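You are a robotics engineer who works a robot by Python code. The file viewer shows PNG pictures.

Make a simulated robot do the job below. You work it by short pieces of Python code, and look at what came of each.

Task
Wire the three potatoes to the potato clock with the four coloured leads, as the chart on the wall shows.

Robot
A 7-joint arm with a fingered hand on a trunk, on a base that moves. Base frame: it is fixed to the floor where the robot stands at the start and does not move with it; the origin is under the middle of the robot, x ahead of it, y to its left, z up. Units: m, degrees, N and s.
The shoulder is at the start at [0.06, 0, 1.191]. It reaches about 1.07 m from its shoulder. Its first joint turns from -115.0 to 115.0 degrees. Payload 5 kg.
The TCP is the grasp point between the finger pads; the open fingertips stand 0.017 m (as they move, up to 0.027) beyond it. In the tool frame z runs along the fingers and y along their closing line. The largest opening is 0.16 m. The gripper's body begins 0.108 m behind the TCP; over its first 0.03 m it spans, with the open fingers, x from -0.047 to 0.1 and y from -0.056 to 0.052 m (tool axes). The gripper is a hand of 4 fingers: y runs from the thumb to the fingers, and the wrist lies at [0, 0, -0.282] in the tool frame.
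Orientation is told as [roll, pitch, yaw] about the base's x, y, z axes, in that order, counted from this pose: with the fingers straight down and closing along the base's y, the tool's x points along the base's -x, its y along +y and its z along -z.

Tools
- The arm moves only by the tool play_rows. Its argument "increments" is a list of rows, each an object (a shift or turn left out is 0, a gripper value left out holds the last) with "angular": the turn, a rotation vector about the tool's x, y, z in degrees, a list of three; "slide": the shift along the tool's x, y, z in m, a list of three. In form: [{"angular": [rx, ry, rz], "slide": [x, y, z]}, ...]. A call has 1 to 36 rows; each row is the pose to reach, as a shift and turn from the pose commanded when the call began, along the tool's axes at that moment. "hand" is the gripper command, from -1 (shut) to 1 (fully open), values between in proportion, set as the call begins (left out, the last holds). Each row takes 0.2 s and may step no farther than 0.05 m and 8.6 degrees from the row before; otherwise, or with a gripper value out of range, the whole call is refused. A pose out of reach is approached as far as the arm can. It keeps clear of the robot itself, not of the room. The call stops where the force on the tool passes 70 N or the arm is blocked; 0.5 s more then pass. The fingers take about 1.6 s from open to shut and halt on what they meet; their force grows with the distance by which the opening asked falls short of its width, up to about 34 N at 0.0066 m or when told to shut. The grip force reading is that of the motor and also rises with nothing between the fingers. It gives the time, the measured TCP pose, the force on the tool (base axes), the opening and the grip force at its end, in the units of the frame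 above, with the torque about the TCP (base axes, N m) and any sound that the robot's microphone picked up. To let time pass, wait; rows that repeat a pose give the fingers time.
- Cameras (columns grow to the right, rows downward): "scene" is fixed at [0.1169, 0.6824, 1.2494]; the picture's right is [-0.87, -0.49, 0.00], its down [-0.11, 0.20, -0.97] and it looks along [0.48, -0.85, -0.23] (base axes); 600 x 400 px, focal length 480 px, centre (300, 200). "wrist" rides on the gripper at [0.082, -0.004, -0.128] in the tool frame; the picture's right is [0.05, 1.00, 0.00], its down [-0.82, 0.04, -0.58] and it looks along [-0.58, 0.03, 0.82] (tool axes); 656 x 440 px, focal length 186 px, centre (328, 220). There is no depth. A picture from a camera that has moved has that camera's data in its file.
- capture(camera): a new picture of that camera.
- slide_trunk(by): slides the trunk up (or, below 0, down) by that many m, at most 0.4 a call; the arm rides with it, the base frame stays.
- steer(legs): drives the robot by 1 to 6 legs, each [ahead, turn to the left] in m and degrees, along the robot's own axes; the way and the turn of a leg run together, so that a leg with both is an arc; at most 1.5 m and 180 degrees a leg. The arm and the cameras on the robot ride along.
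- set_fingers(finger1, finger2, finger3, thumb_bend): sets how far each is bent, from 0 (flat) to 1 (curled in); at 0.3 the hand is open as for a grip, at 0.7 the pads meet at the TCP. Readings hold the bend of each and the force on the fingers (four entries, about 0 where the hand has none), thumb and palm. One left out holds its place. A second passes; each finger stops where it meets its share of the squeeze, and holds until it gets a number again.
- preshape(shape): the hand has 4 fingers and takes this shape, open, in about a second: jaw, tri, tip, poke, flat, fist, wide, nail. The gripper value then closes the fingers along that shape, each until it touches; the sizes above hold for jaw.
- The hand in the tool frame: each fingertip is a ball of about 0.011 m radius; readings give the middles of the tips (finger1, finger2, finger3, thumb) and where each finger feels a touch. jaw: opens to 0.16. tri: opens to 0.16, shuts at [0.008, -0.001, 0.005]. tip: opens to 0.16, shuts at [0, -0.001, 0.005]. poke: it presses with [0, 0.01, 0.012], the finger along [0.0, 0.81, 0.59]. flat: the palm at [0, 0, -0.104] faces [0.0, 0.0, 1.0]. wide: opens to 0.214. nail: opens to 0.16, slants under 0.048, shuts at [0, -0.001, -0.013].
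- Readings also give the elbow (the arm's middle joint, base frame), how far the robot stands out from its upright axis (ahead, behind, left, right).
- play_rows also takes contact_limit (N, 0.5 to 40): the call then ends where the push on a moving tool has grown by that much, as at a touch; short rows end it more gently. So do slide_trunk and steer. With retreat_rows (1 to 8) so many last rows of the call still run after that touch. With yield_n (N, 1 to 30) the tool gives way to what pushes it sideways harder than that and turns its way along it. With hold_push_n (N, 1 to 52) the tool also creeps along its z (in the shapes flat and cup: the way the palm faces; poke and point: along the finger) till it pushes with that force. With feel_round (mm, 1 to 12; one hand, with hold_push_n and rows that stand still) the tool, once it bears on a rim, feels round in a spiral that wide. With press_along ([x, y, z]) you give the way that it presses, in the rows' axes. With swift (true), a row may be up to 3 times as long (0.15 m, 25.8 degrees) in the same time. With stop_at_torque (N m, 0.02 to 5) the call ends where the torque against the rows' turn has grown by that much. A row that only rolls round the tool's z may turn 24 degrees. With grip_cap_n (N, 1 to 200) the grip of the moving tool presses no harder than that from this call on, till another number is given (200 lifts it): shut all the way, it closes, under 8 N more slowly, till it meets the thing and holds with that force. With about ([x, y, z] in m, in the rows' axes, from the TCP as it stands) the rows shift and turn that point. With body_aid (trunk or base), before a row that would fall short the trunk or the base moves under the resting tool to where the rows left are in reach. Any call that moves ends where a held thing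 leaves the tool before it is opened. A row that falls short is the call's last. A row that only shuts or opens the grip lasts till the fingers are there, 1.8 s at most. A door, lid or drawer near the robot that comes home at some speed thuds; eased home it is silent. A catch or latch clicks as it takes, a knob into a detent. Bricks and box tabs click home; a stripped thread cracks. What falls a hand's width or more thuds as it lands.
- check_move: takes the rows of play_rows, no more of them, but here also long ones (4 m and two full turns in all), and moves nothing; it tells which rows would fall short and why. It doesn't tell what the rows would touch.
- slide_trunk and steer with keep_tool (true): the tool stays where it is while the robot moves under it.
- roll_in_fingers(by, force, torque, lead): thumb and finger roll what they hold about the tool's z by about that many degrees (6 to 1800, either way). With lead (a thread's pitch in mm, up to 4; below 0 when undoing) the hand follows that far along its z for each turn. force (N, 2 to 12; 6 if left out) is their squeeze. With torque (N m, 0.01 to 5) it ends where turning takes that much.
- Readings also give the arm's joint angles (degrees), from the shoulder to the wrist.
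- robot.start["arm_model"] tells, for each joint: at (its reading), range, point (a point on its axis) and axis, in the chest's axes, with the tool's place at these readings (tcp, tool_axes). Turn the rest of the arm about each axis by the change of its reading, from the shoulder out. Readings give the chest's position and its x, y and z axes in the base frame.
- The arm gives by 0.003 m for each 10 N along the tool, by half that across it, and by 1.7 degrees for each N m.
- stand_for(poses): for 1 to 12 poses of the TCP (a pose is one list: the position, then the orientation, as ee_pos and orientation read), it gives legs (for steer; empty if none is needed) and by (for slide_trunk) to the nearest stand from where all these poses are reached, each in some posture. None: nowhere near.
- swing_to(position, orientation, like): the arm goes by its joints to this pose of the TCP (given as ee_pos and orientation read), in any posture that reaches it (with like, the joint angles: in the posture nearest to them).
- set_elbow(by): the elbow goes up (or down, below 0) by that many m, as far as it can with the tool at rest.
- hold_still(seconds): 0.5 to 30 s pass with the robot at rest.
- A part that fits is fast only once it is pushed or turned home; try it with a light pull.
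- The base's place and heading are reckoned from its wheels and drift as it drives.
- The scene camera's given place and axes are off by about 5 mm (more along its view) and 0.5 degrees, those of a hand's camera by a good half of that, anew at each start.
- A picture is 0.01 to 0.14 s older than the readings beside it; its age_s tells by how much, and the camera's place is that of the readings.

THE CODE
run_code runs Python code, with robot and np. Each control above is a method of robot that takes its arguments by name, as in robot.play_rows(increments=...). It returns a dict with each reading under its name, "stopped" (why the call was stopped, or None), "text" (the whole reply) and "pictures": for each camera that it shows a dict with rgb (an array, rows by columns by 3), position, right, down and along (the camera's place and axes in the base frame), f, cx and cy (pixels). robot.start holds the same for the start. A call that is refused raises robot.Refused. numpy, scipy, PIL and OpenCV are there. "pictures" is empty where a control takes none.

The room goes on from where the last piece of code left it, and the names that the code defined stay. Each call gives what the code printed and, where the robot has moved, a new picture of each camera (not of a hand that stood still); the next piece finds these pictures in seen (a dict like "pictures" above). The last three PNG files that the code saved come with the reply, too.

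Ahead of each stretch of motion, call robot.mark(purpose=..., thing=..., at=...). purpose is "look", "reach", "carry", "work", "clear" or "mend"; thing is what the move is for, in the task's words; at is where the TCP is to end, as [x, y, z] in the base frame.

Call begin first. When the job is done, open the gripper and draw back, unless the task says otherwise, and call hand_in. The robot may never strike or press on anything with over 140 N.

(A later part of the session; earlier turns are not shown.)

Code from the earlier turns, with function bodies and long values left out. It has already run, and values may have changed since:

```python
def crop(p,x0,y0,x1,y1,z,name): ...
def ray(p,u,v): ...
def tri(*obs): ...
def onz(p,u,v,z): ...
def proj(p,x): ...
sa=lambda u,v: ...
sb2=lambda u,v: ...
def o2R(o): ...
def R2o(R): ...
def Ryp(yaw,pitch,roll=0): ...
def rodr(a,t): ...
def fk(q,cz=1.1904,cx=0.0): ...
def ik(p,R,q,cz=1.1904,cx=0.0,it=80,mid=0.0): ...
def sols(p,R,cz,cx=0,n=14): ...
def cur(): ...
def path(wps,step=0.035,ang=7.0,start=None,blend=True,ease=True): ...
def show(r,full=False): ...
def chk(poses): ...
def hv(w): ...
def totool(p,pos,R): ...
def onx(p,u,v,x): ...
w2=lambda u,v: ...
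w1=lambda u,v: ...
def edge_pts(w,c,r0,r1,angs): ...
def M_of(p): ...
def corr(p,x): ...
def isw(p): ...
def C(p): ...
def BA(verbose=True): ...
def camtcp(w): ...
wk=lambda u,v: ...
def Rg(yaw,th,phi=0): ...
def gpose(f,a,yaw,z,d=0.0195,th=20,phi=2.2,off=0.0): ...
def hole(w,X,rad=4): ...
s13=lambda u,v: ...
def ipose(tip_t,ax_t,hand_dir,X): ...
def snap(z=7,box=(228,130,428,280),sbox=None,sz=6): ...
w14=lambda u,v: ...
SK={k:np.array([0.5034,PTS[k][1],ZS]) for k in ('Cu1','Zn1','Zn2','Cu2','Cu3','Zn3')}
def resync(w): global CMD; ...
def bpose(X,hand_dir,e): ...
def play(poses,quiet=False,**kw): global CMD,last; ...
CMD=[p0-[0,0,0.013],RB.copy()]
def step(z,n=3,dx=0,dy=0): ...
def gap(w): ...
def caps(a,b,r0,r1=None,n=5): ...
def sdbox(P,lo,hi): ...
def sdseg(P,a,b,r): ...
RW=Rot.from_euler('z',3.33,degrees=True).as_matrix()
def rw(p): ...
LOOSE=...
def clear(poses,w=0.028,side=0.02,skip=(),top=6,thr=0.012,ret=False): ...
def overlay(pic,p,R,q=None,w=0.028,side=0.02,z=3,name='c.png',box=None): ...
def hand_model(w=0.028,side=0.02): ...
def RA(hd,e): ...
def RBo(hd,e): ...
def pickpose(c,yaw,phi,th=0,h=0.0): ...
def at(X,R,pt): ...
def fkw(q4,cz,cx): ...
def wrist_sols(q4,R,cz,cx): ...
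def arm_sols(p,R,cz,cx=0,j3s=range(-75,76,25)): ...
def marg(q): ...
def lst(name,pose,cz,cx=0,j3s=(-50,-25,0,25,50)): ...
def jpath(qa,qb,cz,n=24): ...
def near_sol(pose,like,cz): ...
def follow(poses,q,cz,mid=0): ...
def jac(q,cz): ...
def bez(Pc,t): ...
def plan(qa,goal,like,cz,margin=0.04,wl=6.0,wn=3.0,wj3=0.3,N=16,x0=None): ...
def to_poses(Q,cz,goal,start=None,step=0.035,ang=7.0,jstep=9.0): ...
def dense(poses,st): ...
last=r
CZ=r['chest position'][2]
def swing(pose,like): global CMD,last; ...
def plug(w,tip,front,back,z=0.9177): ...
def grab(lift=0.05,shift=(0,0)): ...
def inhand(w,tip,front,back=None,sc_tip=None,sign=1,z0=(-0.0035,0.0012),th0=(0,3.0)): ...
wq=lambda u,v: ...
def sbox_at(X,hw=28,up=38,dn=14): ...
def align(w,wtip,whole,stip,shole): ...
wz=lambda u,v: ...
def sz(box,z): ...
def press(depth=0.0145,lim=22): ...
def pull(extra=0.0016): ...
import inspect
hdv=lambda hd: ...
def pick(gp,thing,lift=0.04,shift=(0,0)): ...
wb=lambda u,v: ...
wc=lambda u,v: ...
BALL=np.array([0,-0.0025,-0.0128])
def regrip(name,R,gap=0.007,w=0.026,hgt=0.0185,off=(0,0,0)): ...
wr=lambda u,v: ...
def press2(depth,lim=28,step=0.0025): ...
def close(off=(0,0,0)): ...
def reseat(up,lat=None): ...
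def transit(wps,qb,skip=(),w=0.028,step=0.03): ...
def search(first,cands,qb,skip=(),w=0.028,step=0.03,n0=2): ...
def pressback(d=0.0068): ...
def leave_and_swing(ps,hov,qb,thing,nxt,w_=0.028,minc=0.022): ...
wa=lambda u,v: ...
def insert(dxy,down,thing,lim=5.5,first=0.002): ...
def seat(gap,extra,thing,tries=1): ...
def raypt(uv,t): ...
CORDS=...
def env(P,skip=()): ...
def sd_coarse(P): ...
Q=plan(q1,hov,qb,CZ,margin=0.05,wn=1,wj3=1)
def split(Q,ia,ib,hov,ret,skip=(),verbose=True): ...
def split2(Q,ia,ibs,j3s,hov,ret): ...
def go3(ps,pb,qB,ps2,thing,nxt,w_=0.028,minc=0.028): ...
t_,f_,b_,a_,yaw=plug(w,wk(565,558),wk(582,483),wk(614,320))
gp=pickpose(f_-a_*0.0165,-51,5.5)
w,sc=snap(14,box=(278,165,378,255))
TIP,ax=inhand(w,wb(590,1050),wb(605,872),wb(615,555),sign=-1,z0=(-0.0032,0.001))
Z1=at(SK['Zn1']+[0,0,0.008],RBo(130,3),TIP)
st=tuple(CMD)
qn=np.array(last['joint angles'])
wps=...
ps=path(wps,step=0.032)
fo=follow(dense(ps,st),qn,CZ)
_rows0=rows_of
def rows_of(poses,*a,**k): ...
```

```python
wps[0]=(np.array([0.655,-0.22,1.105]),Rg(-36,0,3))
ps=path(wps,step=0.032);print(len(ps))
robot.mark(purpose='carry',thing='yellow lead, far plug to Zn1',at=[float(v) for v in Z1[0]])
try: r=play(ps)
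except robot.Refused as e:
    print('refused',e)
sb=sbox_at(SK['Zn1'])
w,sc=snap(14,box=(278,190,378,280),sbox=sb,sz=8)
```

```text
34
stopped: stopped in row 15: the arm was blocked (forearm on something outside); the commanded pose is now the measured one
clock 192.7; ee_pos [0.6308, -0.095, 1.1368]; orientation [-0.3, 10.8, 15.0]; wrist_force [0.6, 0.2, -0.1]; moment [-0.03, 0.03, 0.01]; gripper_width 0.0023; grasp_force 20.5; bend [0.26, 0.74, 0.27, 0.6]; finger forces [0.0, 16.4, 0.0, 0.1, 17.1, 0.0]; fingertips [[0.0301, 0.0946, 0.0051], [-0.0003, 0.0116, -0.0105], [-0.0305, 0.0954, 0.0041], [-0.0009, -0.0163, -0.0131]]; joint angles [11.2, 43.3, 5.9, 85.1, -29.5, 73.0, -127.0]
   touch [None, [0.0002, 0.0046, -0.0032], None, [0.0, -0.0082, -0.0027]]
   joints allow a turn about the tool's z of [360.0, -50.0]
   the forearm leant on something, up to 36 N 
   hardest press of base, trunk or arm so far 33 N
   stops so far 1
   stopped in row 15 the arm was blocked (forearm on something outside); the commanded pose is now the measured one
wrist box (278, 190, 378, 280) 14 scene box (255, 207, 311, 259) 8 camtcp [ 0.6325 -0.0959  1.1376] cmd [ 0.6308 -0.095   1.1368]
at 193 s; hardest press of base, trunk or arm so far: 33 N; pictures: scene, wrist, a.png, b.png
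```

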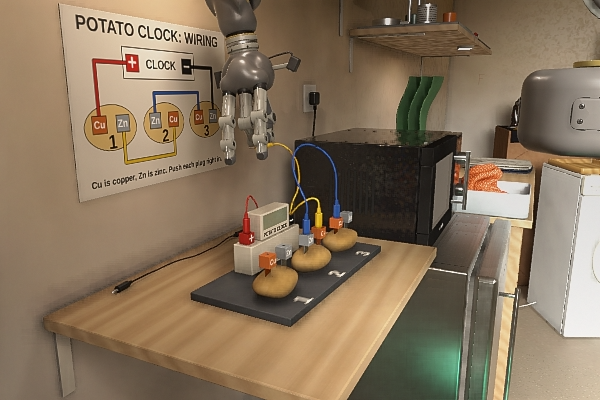

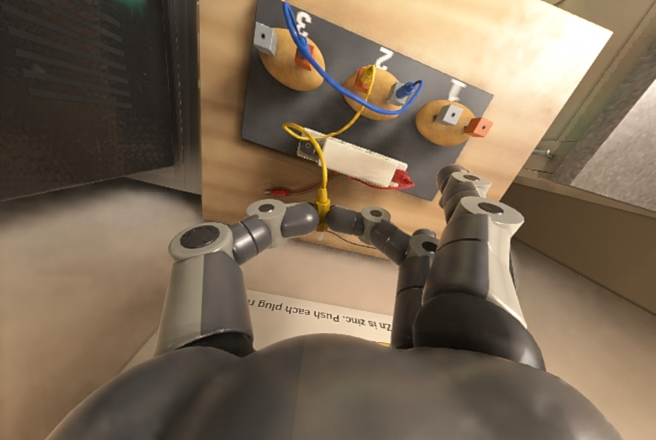

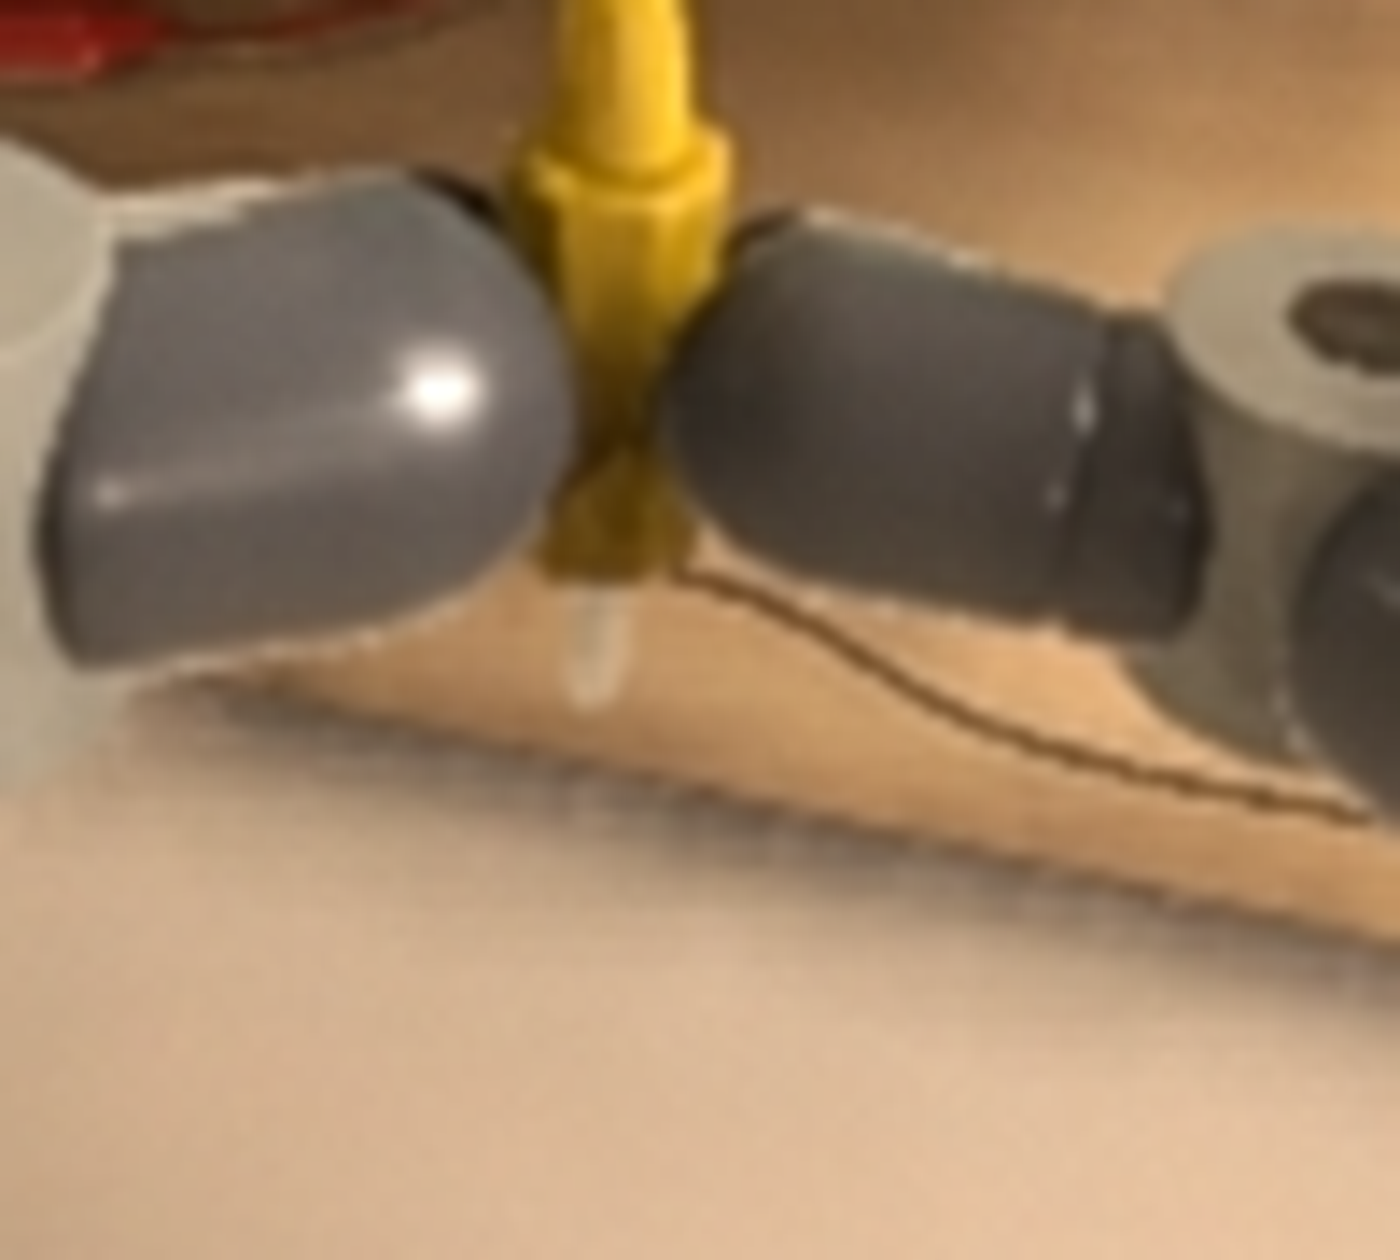

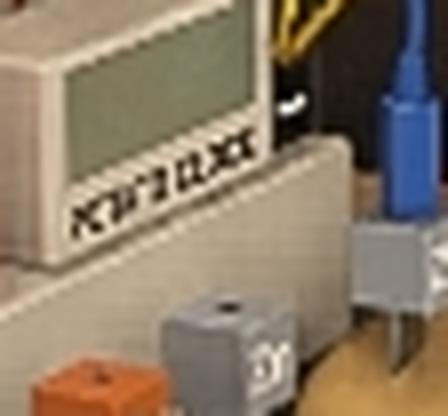

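```python
wt=totool(C(w),*w['tcp'])
def camat(p,R):
    c=dict(wt);c['position']=np.array(p)+R@wt['position']
    for k in('right','down','along'): c[k]=R@wt[k]
    return c
def ray(c,u,v): return c['along']+c['right']*(u-c['cx'])/c['f']+c['down']*(v-c['cy'])/c['f']
def onwall(c,u,v):
    d=ray(c,u,v);o=c['position'];n=np.array([1,0.0587,0]);t=(0.791+0.0587*0.2-o@n)/(d@n);return o+d*t
c1=camat([0.5082,-0.1529,1.0378],o2R([-9.5,-86.5,55.5]));c2=camat([0.5122,-0.1478,1.0146],RA(226,18))
for uv in((354.4,273.3),(351.7,299.4),(306.7,330)): print('c2 wall',onwall(c2,*uv).round(3))
for uv in((350,250),(250,325)): print('c1 wall',onwall(c1,*uv).round(3))
zs=onwall(c2,351.7,300.5)[2]
for uv in((395,278),(345,335),(320,328),(390,275)): print('c1 at z',zs,onz(c1,*uv,zs).round(3))
print(last['elbow'],last['joint angles'],'wrist',cur()[0]-cur()[1][:,2]*0.282)
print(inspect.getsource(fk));print(robot.start['arm_model'])
```

```text
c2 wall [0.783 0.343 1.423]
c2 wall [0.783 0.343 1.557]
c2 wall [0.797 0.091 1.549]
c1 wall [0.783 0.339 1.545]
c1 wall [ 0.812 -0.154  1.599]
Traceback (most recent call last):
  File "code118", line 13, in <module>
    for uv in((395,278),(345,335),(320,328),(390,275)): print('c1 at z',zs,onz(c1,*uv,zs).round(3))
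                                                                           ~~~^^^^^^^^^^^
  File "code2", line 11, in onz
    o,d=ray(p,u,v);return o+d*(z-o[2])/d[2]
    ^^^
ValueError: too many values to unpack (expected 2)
at 193 s; hardest press of base, trunk or arm so far: 33 N; pictures: none, as the robot has not moved
```

```python
def ray(p,u,v):
    d=p['along']+p['right']*(u-p['cx'])/p['f']+p['down']*(v-p['cy'])/p['f']
    return np.array(p['position'],float),d/np.linalg.norm(d)
def onwall(c,u,v):
    o,d=ray(c,u,v);n=np.array([1,0.0587,0]);t=(0.791+0.0587*0.2-o@n)/(d@n);return o+d*t
print('zs',zs)
for uv in((395,278),(345,335),(370,308),(320,328),(390,275)): print('c1 at z',onz(c1,*uv,zs).round(3))
print('c2',onz(c2,391.7,323,zs))
print(last['elbow'],last['joint angles'],'wrist',cur()[0]-cur()[1][:,2]*0.282)
print(robot.start['arm_model'])
```

```text
zs 1.563952707600158
c1 at z [0.556 0.358 1.564]
c1 at z [0.56  0.03  1.564]
c1 at z [0.555 0.164 1.564]
c1 at z [ 0.63  -0.01   1.564]
c1 at z [0.578 0.357 1.564]
c2 [0.5991 0.3563 1.564 ]
[0.3486, -0.0546, 1.6256] [11.2, 43.3, 5.9, 85.1, -29.5, 73.0, -127.0] wrist [ 0.6815 -0.0799  1.4138]
{'at': [48.77, 10.13, 5.62, 91.15, -29.32, 94.24, -161.32], 'range': [[-112.0, 112.0], [-18.0, 155.0], [-147.0, 147.0], [2.0, 147.0], [-164.0, 164.0], [-164.0, 164.0], [-172.0, 172.0]], 'point': [[0.06, 0.0, -0.0999], [0.06, 0.0, 0.0001], [0.0734, -0.0153, 0.1143], [0.1332, -0.0777, 0.374], [0.2286, -0.1677, 0.3883], [0.4203, -0.3466, 0.3363], [0.4203, -0.3466, 0.2663]], 'axis': [[0.0, 0.0, -1.0], [0.752, 0.6591, 0.0], [0.1159, -0.1322, 0.9844], [0.6848, 0.7285, 0.0172], [0.717, -0.6694, -0.1947], [0.8204, 0.277, -0.5002], [0.0, -0.0001, -1.0]], 'slides': [False, False, False, False, False, False, False], 'tcp': [0.4203, -0.3466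, 0.0545], 'tool_axes': [[-1.0, 0.0004, 0.0], [0.0004, 1.0, -0.0001], [0.0, -0.0001, -1.0]]}
at 193 s; hardest press of base, trunk or arm so far: 33 N; pictures: none, as the robot has not moved
```

```python
e0=rw([0.558,0.03,0])[0]
def shelf_d(q,cz=None):
    p,R_,pts,_=fk(np.array(q,float),CZ if cz is None else cz)
    P=np.vstack([np.linspace(pts[2],pts[3],6),np.linspace(pts[3],pts[4],4),np.linspace(pts[4],pts[5],12),np.linspace(pts[5],pts[6],3)])
    return sdbox(P@RW,[e0,-2,1.555],[2,2,2.5]).min()
print('chest',last.get('chest'),'now',shelf_d(last['joint angles']))
fo=follow(ps,qn,CZ);print([round(shelf_d(q),3) for q,_ in fo])
print('earlier transit',[round(shelf_d(q),3) for q in Q[100::10]])
print(last['text'])
```

```text
chest None now 0.04023694830382783
[np.float64(0.123), np.float64(0.11), np.float64(0.099), np.float64(0.087), np.float64(0.076), np.float64(0.066), np.float64(0.06), np.float64(0.053), np.float64(0.047), np.float64(0.041), np.float64(0.036), np.float64(0.031), np.float64(0.028), np.float64(0.028), np.float64(0.027), np.float64(0.028), np.float64(0.031), np.float64(0.035), np.float64(0.041), np.float64(0.047), np.float64(0.054), np.float64(0.063), np.float64(0.079), np.float64(0.097), np.float64(0.116), np.float64(0.136), np.float64(0.156), np.float64(0.174), np.float64(0.194), np.float64(0.215), np.float64(0.235), np.float64(0.251), np.float64(0.265), np.float64(0.272)]
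earlier transit [np.float64(0.174), np.float64(0.142), np.float64(0.109), np.float64(0.083), np.float64(0.071), np.float64(0.073), np.float64(0.087), np.float64(0.11), np.float64(0.131), np.float64(0.14), np.float64(0.137)]
clock: 192.7
ee_pos: [0.6308, -0.095, 1.1368]
orientation: [-0.3, 10.8, 15.0]
wrist_force: [0.6, 0.2, -0.1]
moment: [-0.03, 0.03, 0.01]
gripper_width: 0.0023
grasp_force: 20.5
shape: nail
bend: [0.26, 0.74, 0.27, 0.6]
finger forces: [0.0, 16.4, 0.0, 0.1, 17.1, 0.0]
fingertips: [[0.0301, 0.0946, 0.0051], [-0.0003, 0.0116, -0.0105], [-0.0305, 0.0954, 0.0041], [-0.0009, -0.0163, -0.0131]]
touch: [-, [0.0002, 0.0046, -0.0032], -, [0.0, -0.0082, -0.0027]]
joint angles: [11.2, 43.3, 5.9, 85.1, -29.5, 73.0, -127.0]
elbow: [0.3486, -0.0546, 1.6256]
joints allow a turn about the tool's z of: [360.0, -50.0]
the forearm leant on something, up to 36 N
trunk travel left (down, up): [-0.981, 0.009]
robot x, y, heading: [0.0019, -0.001, -0.2]
stands out: [0.745, 0.302, 0.345, 0.345]
chest position: [-0.0002, -0.0001, 1.3716]
chest axes: [[1.0, -0.0019, -0.0003], [0.0019, 1.0, -0.0003], [0.0003, 0.0003, 1.0]]
hardest press of base, trunk or arm so far: 33 N
stops so far: 1
stopped in row 15: the arm was blocked (forearm on something outside); the commanded pose is now the measured one
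at 193 s; hardest press of base, trunk or arm so far: 33 N; pictures: none, as the robot has not moved
```

```python
CORDS['red']=np.array([[0.5984,0.0113,1.04],[0.602,0.005,1.06],[0.62,-0.015,1.06],[0.645,-0.04,1.01],[0.68,-0.08,0.94],[0.69,-0.12,0.915],[0.70,-0.15,0.917]])
def full(ps,w_=0.006,side=0.27,skip=(),st=None,q=None,thr=0.035,every=6):
    st=tuple(CMD) if st is None else st;q=np.array(last['joint angles']) if q is None else q
    clear(ps,w=w_,side=side,skip=skip,thr=thr,top=7)
    fo=follow(dense(ps,st),q,CZ);sd=[shelf_d(a)-0.04 for a,_ in fo]
    print(len(ps),'rows; ok',all(o for _,o in fo),'shelf mm',[int(1000*x) for x in sd[::max(1,len(sd)//12)]],'min',int(1000*min(sd)))
    print('  ',' '.join(str(a.round().astype(int).tolist()).replace(' ','') for a,_ in fo[::max(1,len(fo)//every)]+[fo[-1]]));return fo[-1][0]
wps=[(np.array([0.625,-0.075,1.108]),Rg(20,0)),(np.array([0.595,0.03,1.112]),Rg(62,5)),(np.array([0.55,0.07,1.108]),Rg(100,35)),(np.array([0.515,0.058,1.09]),Rg(122,72)),(Z1[0]+[0,0.003,0.022],RBo(129,5)),Z1]
ps=path(wps,step=0.03);full(ps);chk(ps)
```

```text
thumb/cCu1 20mm@24  thumbtip/cZn1 26mm@24  thumbtip/cCu1 27mm@24  f2tip/cZn1 28mm@24  thumb/cZn1 30mm@24  f2/cZn1 34mm@24
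25 rows; ok True shelf mm [4, 28, 30, 30, 31, 37, 49, 66, 90, 121, 149, 182, 215] min 4
   [12,42,7,88,-28,68,-126] [13,38,13,100,-27,52,-133] [8,37,17,103,-34,54,-145] [-6,37,12,105,-51,60,-145] [-20,39,8,110,-68,66,-143] [-37,46,0,116,-88,74,-128] [-52,62,-8,119,-103,86,-115] [-55,74,-10,115,-106,90,-110]
every row is in reach
fingertips at the last pose, as now bent (base frame): [[0.436, -0.029, 1.067], [0.489, 0.038, 1.039], [0.434, -0.025, 1.008], [0.509, 0.058, 1.039]]
at 193 s; hardest press of base, trunk or arm so far: 33 N; pictures: scene, wrist
```

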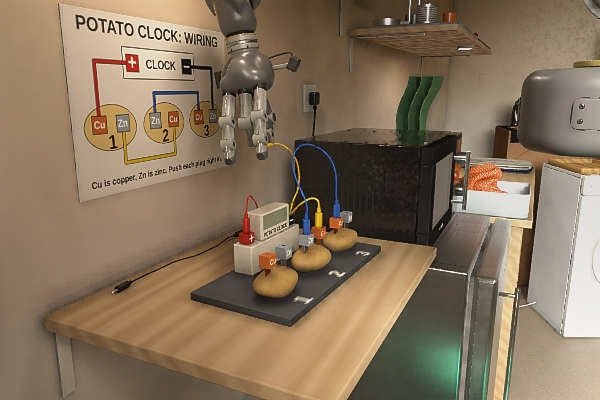

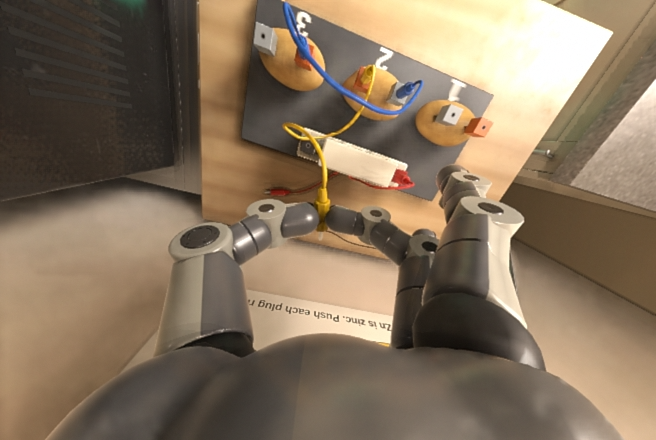

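```python
wps=[(np.array([0.625,-0.078,1.10]),Rg(20,0)),(np.array([0.595,0.03,1.104]),Rg(62,5)),(np.array([0.55,0.07,1.102]),Rg(100,35)),(np.array([0.515,0.058,1.088]),Rg(122,72)),(Z1[0]+[0,0.003,0.022],RBo(129,5)),Z1]
ps=path(wps,step=0.03);full(ps)
robot.mark(purpose='carry',thing='yellow lead, far plug to Zn1',at=[float(v) for v in Z1[0]])
r=play(ps)
w,sc=snap(14,box=(278,190,378,280),sbox=sb,sz=8)
```

```text
thumb/cCu1 20mm@24  thumbtip/cZn1 26mm@24  thumbtip/cCu1 27mm@24  f2tip/cZn1 28mm@24  thumb/cZn1 30mm@24  f3/red 32mm@2  f3/pplus 33mm@2
25 rows; ok True shelf mm [5, 31, 32, 32, 34, 39, 50, 68, 91, 122, 150, 183, 217] min 5
   [12,42,7,88,-28,68,-126] [13,39,13,100,-27,51,-132] [8,38,16,103,-35,53,-144] [-6,38,12,105,-51,59,-144] [-21,40,7,110,-68,65,-142] [-38,47,-1,116,-88,73,-128] [-52,63,-8,119,-102,85,-115] [-56,74,-11,115,-106,90,-110]
stopped: None
clock 198.2; ee_pos [0.5052, 0.0379, 1.0376]; orientation [-0.1, 87.0, 129.9]; wrist_force [-0.8, 0.6, -0.4]; moment [-0.02, 0.01, -0.01]; gripper_width 0.0023; grasp_force 20.2; bend [0.26, 0.74, 0.27, 0.6]; finger forces [0.0, 16.5, 0.0, 0.0, 17.3, 0.1]; fingertips [[0.0301, 0.0946, 0.0051], [0.0, 0.0116, -0.0113], [-0.0305, 0.0954, 0.0041], [-0.0009, -0.0163, -0.0131]]; joint angles [-56.0, 74.0, -10.7, 115.0, -105.3, 89.5, -109.9]
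   touch [None, [0.0004, 0.0041, -0.0024], None, [0.0003, -0.0068, -0.0031]]
   joints allow a turn about the tool's z of [310.0, -60.0]
   hardest press of base, trunk or arm so far 33 N
   stops so far 1
wrist box (278, 190, 378, 280) 14 scene box (255, 207, 311, 259) 8 camtcp [0.5054 0.0386 1.0374] cmd [0.5048 0.0366 1.037 ]
at 198 s; hardest press of base, trunk or arm so far: 33 N; pictures: scene, wrist, a.png, b.png
```

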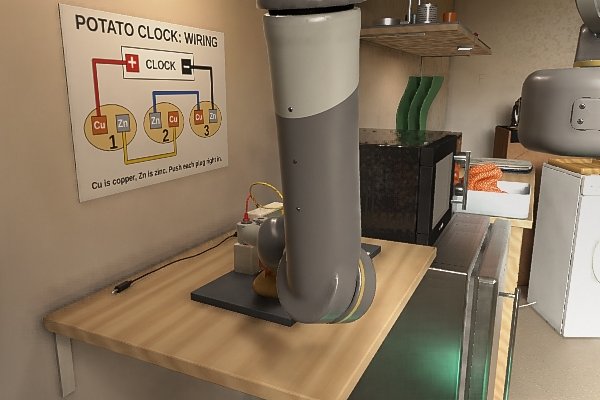

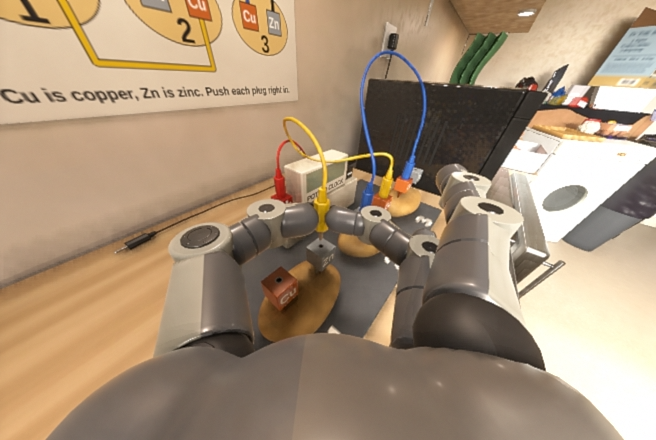

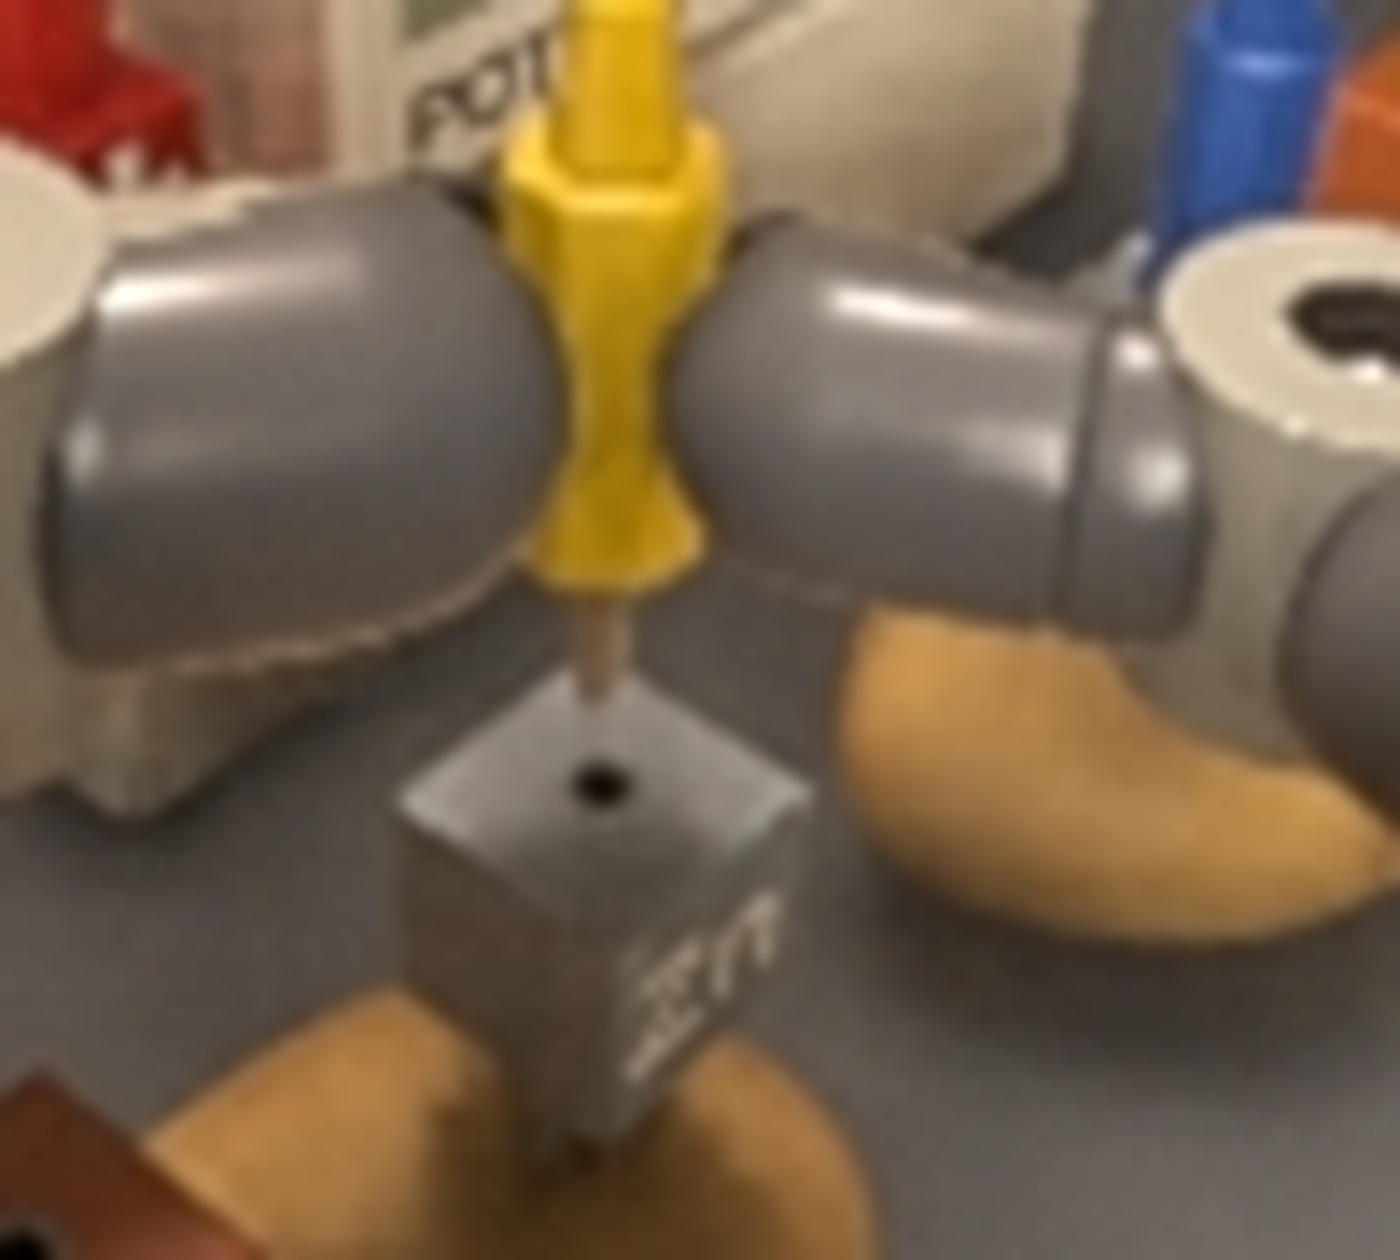

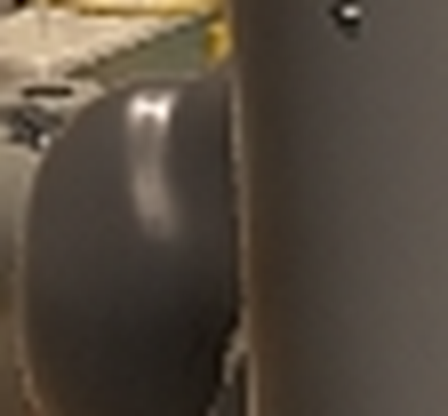

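```python
T_,a_=inhand(w,wc(597,708),wc(612,528),wc(612,205),sign=-1,z0=(-0.003,0.0008))
Tw=w['tcp'][0]+w['tcp'][1]@T_;H=onz(C(w),*wc(602,785),1.0);d=Tw-H;print('tip',Tw,'hole',H,d*1000,'in tool',w['tcp'][1].T@d*1000)
if np.linalg.norm(d[:2])<0.002:
    r=insert(-d[:2]*0.8,d[2]+0.0075,'yellow lead plug into Zn1',lim=6)
    w,sc=snap(14,box=(278,190,378,280),sbox=sb,sz=4)
```

```text
front [-0.0153 -0.0015 -0.0032] tip [-0.0296 -0.0015 -0.0034] theta -0.8 skew -0.1 res [ 0.5  0.1 -0.8 -0.2  0.7  0.1 -0.  -0.3 -0. ]
tip [0.5033 0.0435 1.008 ] hole [0.5037 0.0424 1.    ] [-0.4099  1.0255  8.0474] in tool [ 7.978  -0.3383 -1.4891]
stopped: None
clock 199.8; ee_pos [0.5052, 0.0376, 1.0235]; orientation [-0.1, 86.8, 129.7]; wrist_force [-0.7, -0.2, 2.0]; moment [-0.02, 0.01, 0.0]; gripper_width 0.0023; grasp_force 19.6; bend [0.26, 0.74, 0.27, 0.6]; finger forces [0.1, 17.1, 0.0, 0.0, 17.8, 0.1]; fingertips [[0.0301, 0.0946, 0.0051], [0.0, 0.0116, -0.0113], [-0.0305, 0.0954, 0.0041], [-0.0009, -0.0163, -0.0131]]; joint angles [-55.7, 76.1, -10.5, 113.3, -105.1, 89.4, -109.4]
   touch [None, [0.0003, 0.0044, -0.0031], None, [-0.0004, -0.0071, -0.0027]]
   joints allow a turn about the tool's z of [310.0, -60.0]
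   hardest press of base, trunk or arm so far 33 N
   stops so far 1
wrist box (278, 190, 378, 280) 14 scene box (255, 207, 311, 259) 4 camtcp [0.5061 0.0374 1.0237] cmd [0.5052 0.0358 1.0215]
at 200 s; hardest press of base, trunk or arm so far: 33 N; pictures: scene, wrist, a.png, b.png
```

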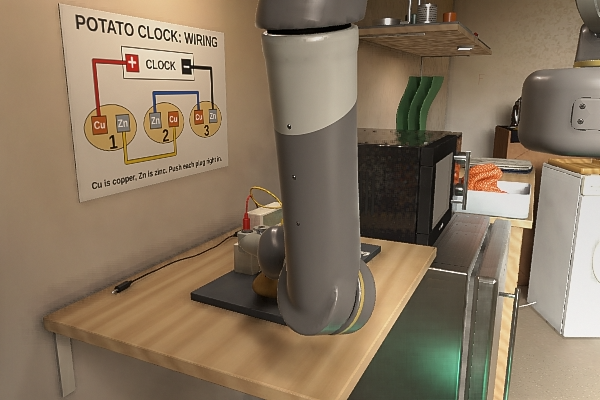

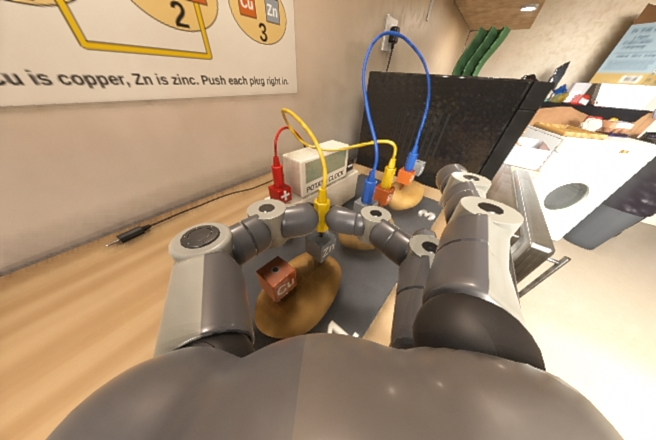

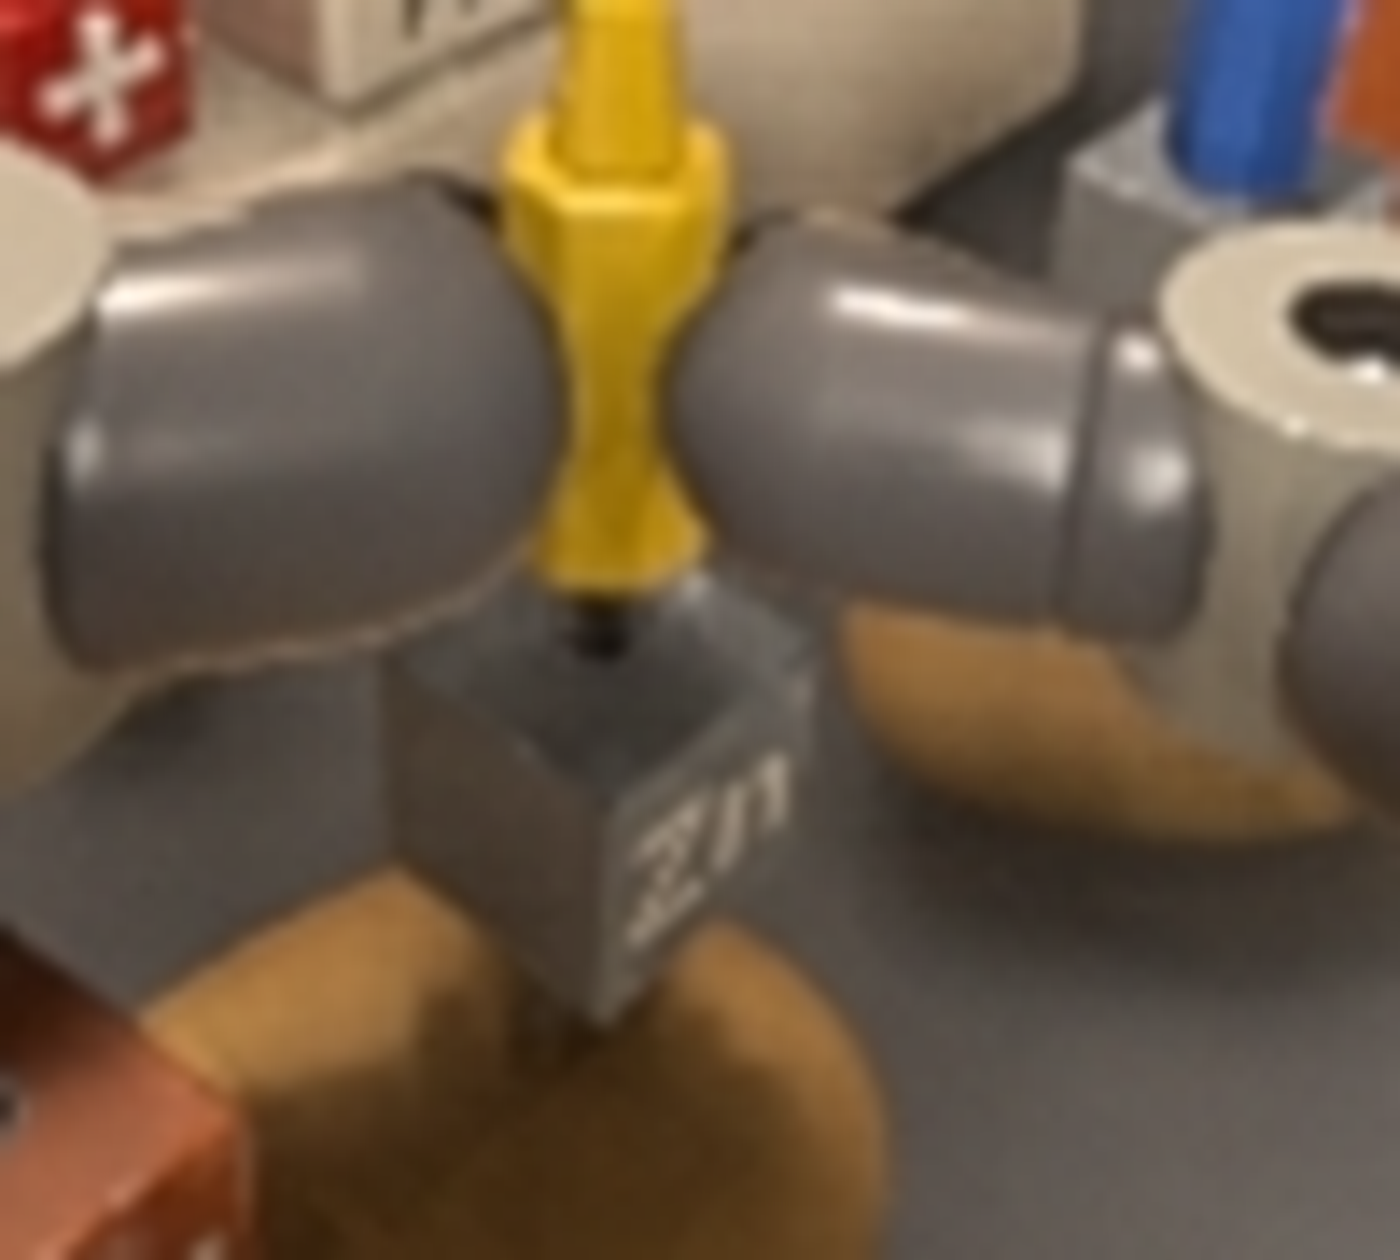

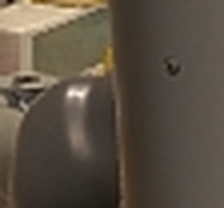

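```python
r=play([(CMD[0]-[0,0,0.0025],CMD[1])],quiet=True);print(r['wrist_force'],r['gripper_width'],r['ee_pos'])
Rn=RBo(130,18);off=np.array([0.0002,-0.0003,0])
robot.mark(purpose='reach',thing='yellow lead plug in Zn1',at=[float(v) for v in at(SK['Zn1']+off+[0,0,0.0253],Rn,BALL)[0]])
pB,RB=regrip('Zn1',Rn,gap=0.0068,off=off)
w,sc=snap(10,box=(258,160,398,270),sbox=sb,sz=4)
```

```text
[-0.4, 0.8, 4.9] 0.0023 [0.5052, 0.0373, 1.0228]
stopped: None
clock 201.9; ee_pos [0.508, 0.0302, 1.0223]; orientation [0.1, 72.0, 130.1]; wrist_force [0.2, -0.5, 0.4]; moment [-0.01, -0.01, 0.02]; gripper_width 0.025; grasp_force 0.3; bend [0.02, 0.69, 0.03, 0.54]; finger forces [0.0, 0.0, 0.0, 0.0, 0.0, 0.0]; fingertips [[0.0297, 0.1239, -0.014], [-0.0002, 0.0233, -0.0109], [-0.0301, 0.1227, -0.0123], [-0.0008, -0.0266, -0.0131]]; joint angles [-48.8, 64.7, -7.5, 121.9, -108.9, 76.4, -105.2]
   joints allow a turn about the tool's z of [310.0, -70.0]
   hardest press of base, trunk or arm so far 33 N
   stops so far 1
wrist box (258, 160, 398, 270) 10 scene box (255, 207, 311, 259) 4 camtcp [0.5091 0.0313 1.0221] cmd [0.5095 0.0303 1.0213]
at 202 s; hardest press of base, trunk or arm so far: 33 N; pictures: scene, wrist, a.png, b.png
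```

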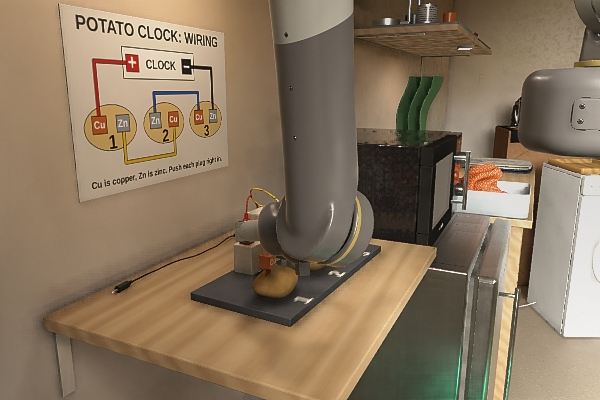

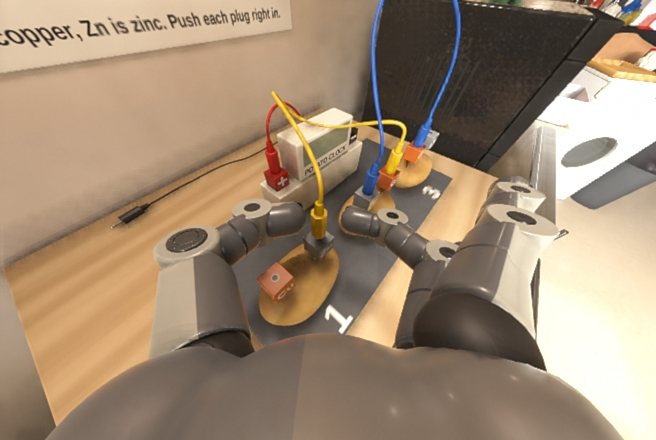

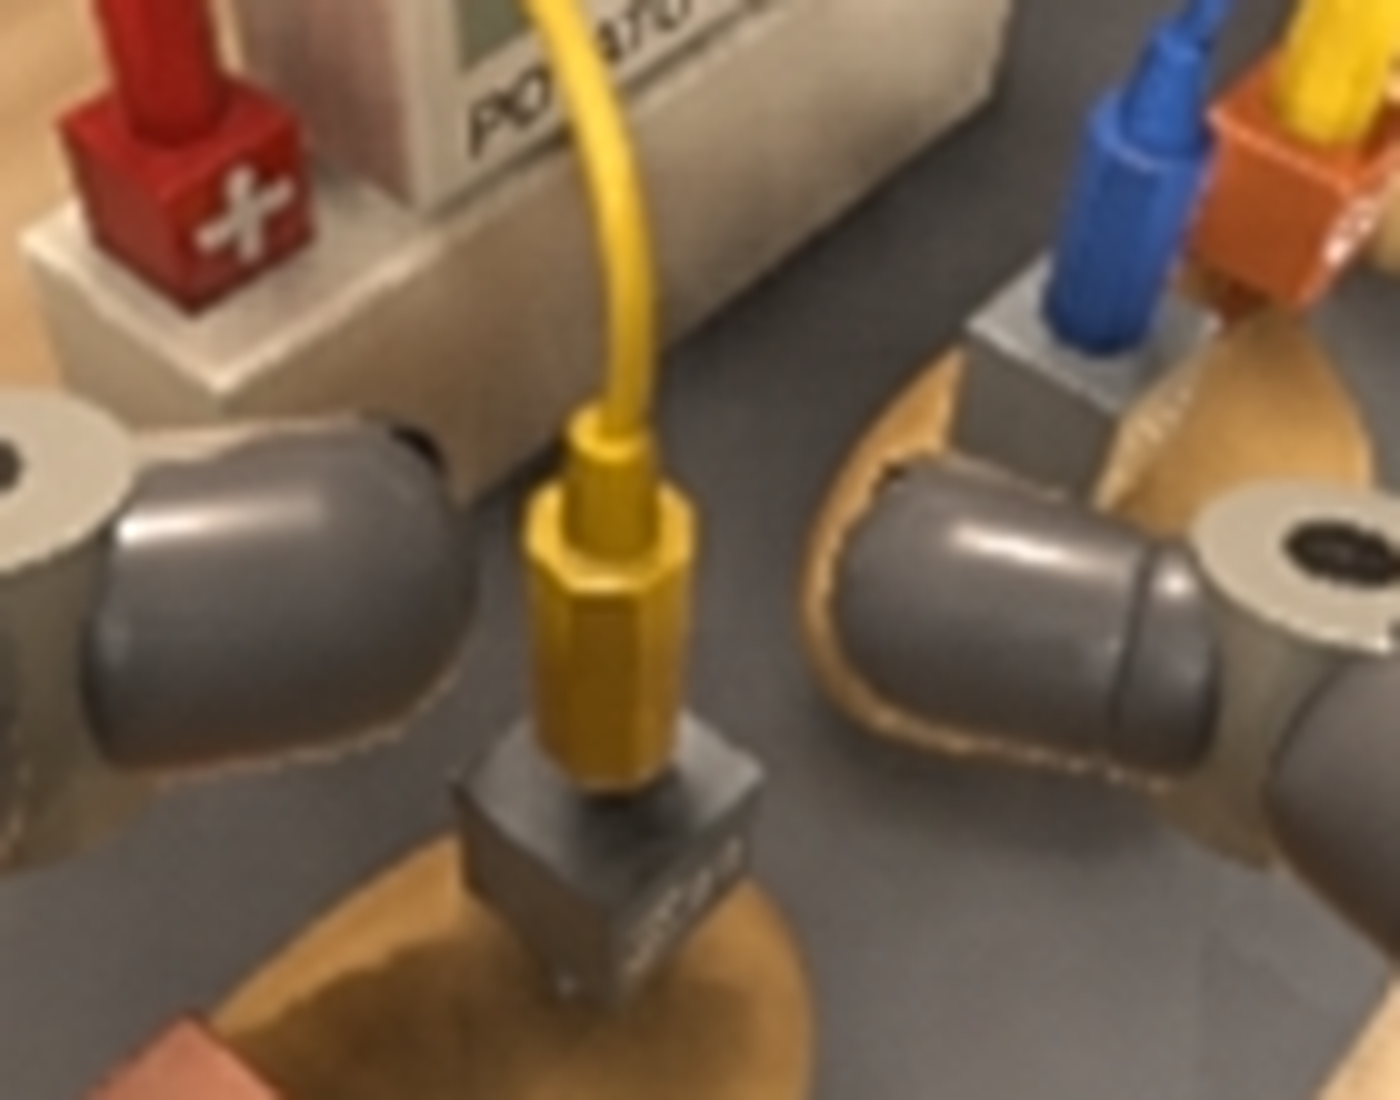

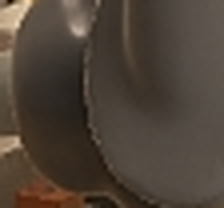

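```python
def close(off=(0,0,0)):
    P=(CMD[0]+off,CMD[1].copy());r=play([P]*3,hand=-1,grip_cap_n=200,quiet=True)
    print('close',r['stopped'],r['wrist_force'],r['gripper_width'],r['finger forces'],r.get('touch'));return r
robot.mark(purpose='work',thing='yellow lead plug into Zn1',at=[float(v) for v in CMD[0]-[0,0,0.007]])
r=close(-CMD[1][:,1]*0.0016)
if r['gripper_width']>0.005: print(seat(0.0072,0.0022,'yellow lead plug into Zn1'))
w,sc=snap(10,box=(258,160,398,270),sbox=sb,sz=4)
```

```text
close None [-0.9, -1.2, -0.1] 0.0092 [0.1, 9.1, 0.1, 0.0, 8.7, 0.1] [None, [-0.0009, 0.0037, -0.0131], None, [0.001, -0.0088, -0.0137]]
press None [1.3, -1.0, 23.2] snap [0.5114, 0.0318, 1.015] 0.008 [None, [-0.0004, 0.0049, -0.014], None, [0.0003, -0.0077, -0.0149]]
pull None [-0.31, -1.76, -1.5] [-1.1, -0.8, -1.4] None [0.5102, 0.0308, 1.0153]
lift None [0.3, -0.3, -0.2] pop [0.512, 0.0318, 1.0327]
press None [2.4, -0.5, 23.2] snap [0.5107, 0.0311, 1.0135] 0.0077 [None, [-0.0003, 0.0052, -0.0143], None, [0.0003, -0.0075, -0.0152]]
pull None [-0.18, -1.24, -7.39] [-1.1, -0.8, -7.5] None [0.5114, 0.0322, 1.0186]
holds
wrist box (258, 160, 398, 270) 10 scene box (255, 207, 311, 259) 4 camtcp [0.5117 0.0325 1.0163] cmd [0.5106 0.0308 1.0173]
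at 210 s; hardest press of base, trunk or arm so far: 33 N; pictures: scene, wrist, a.png, b.png
```

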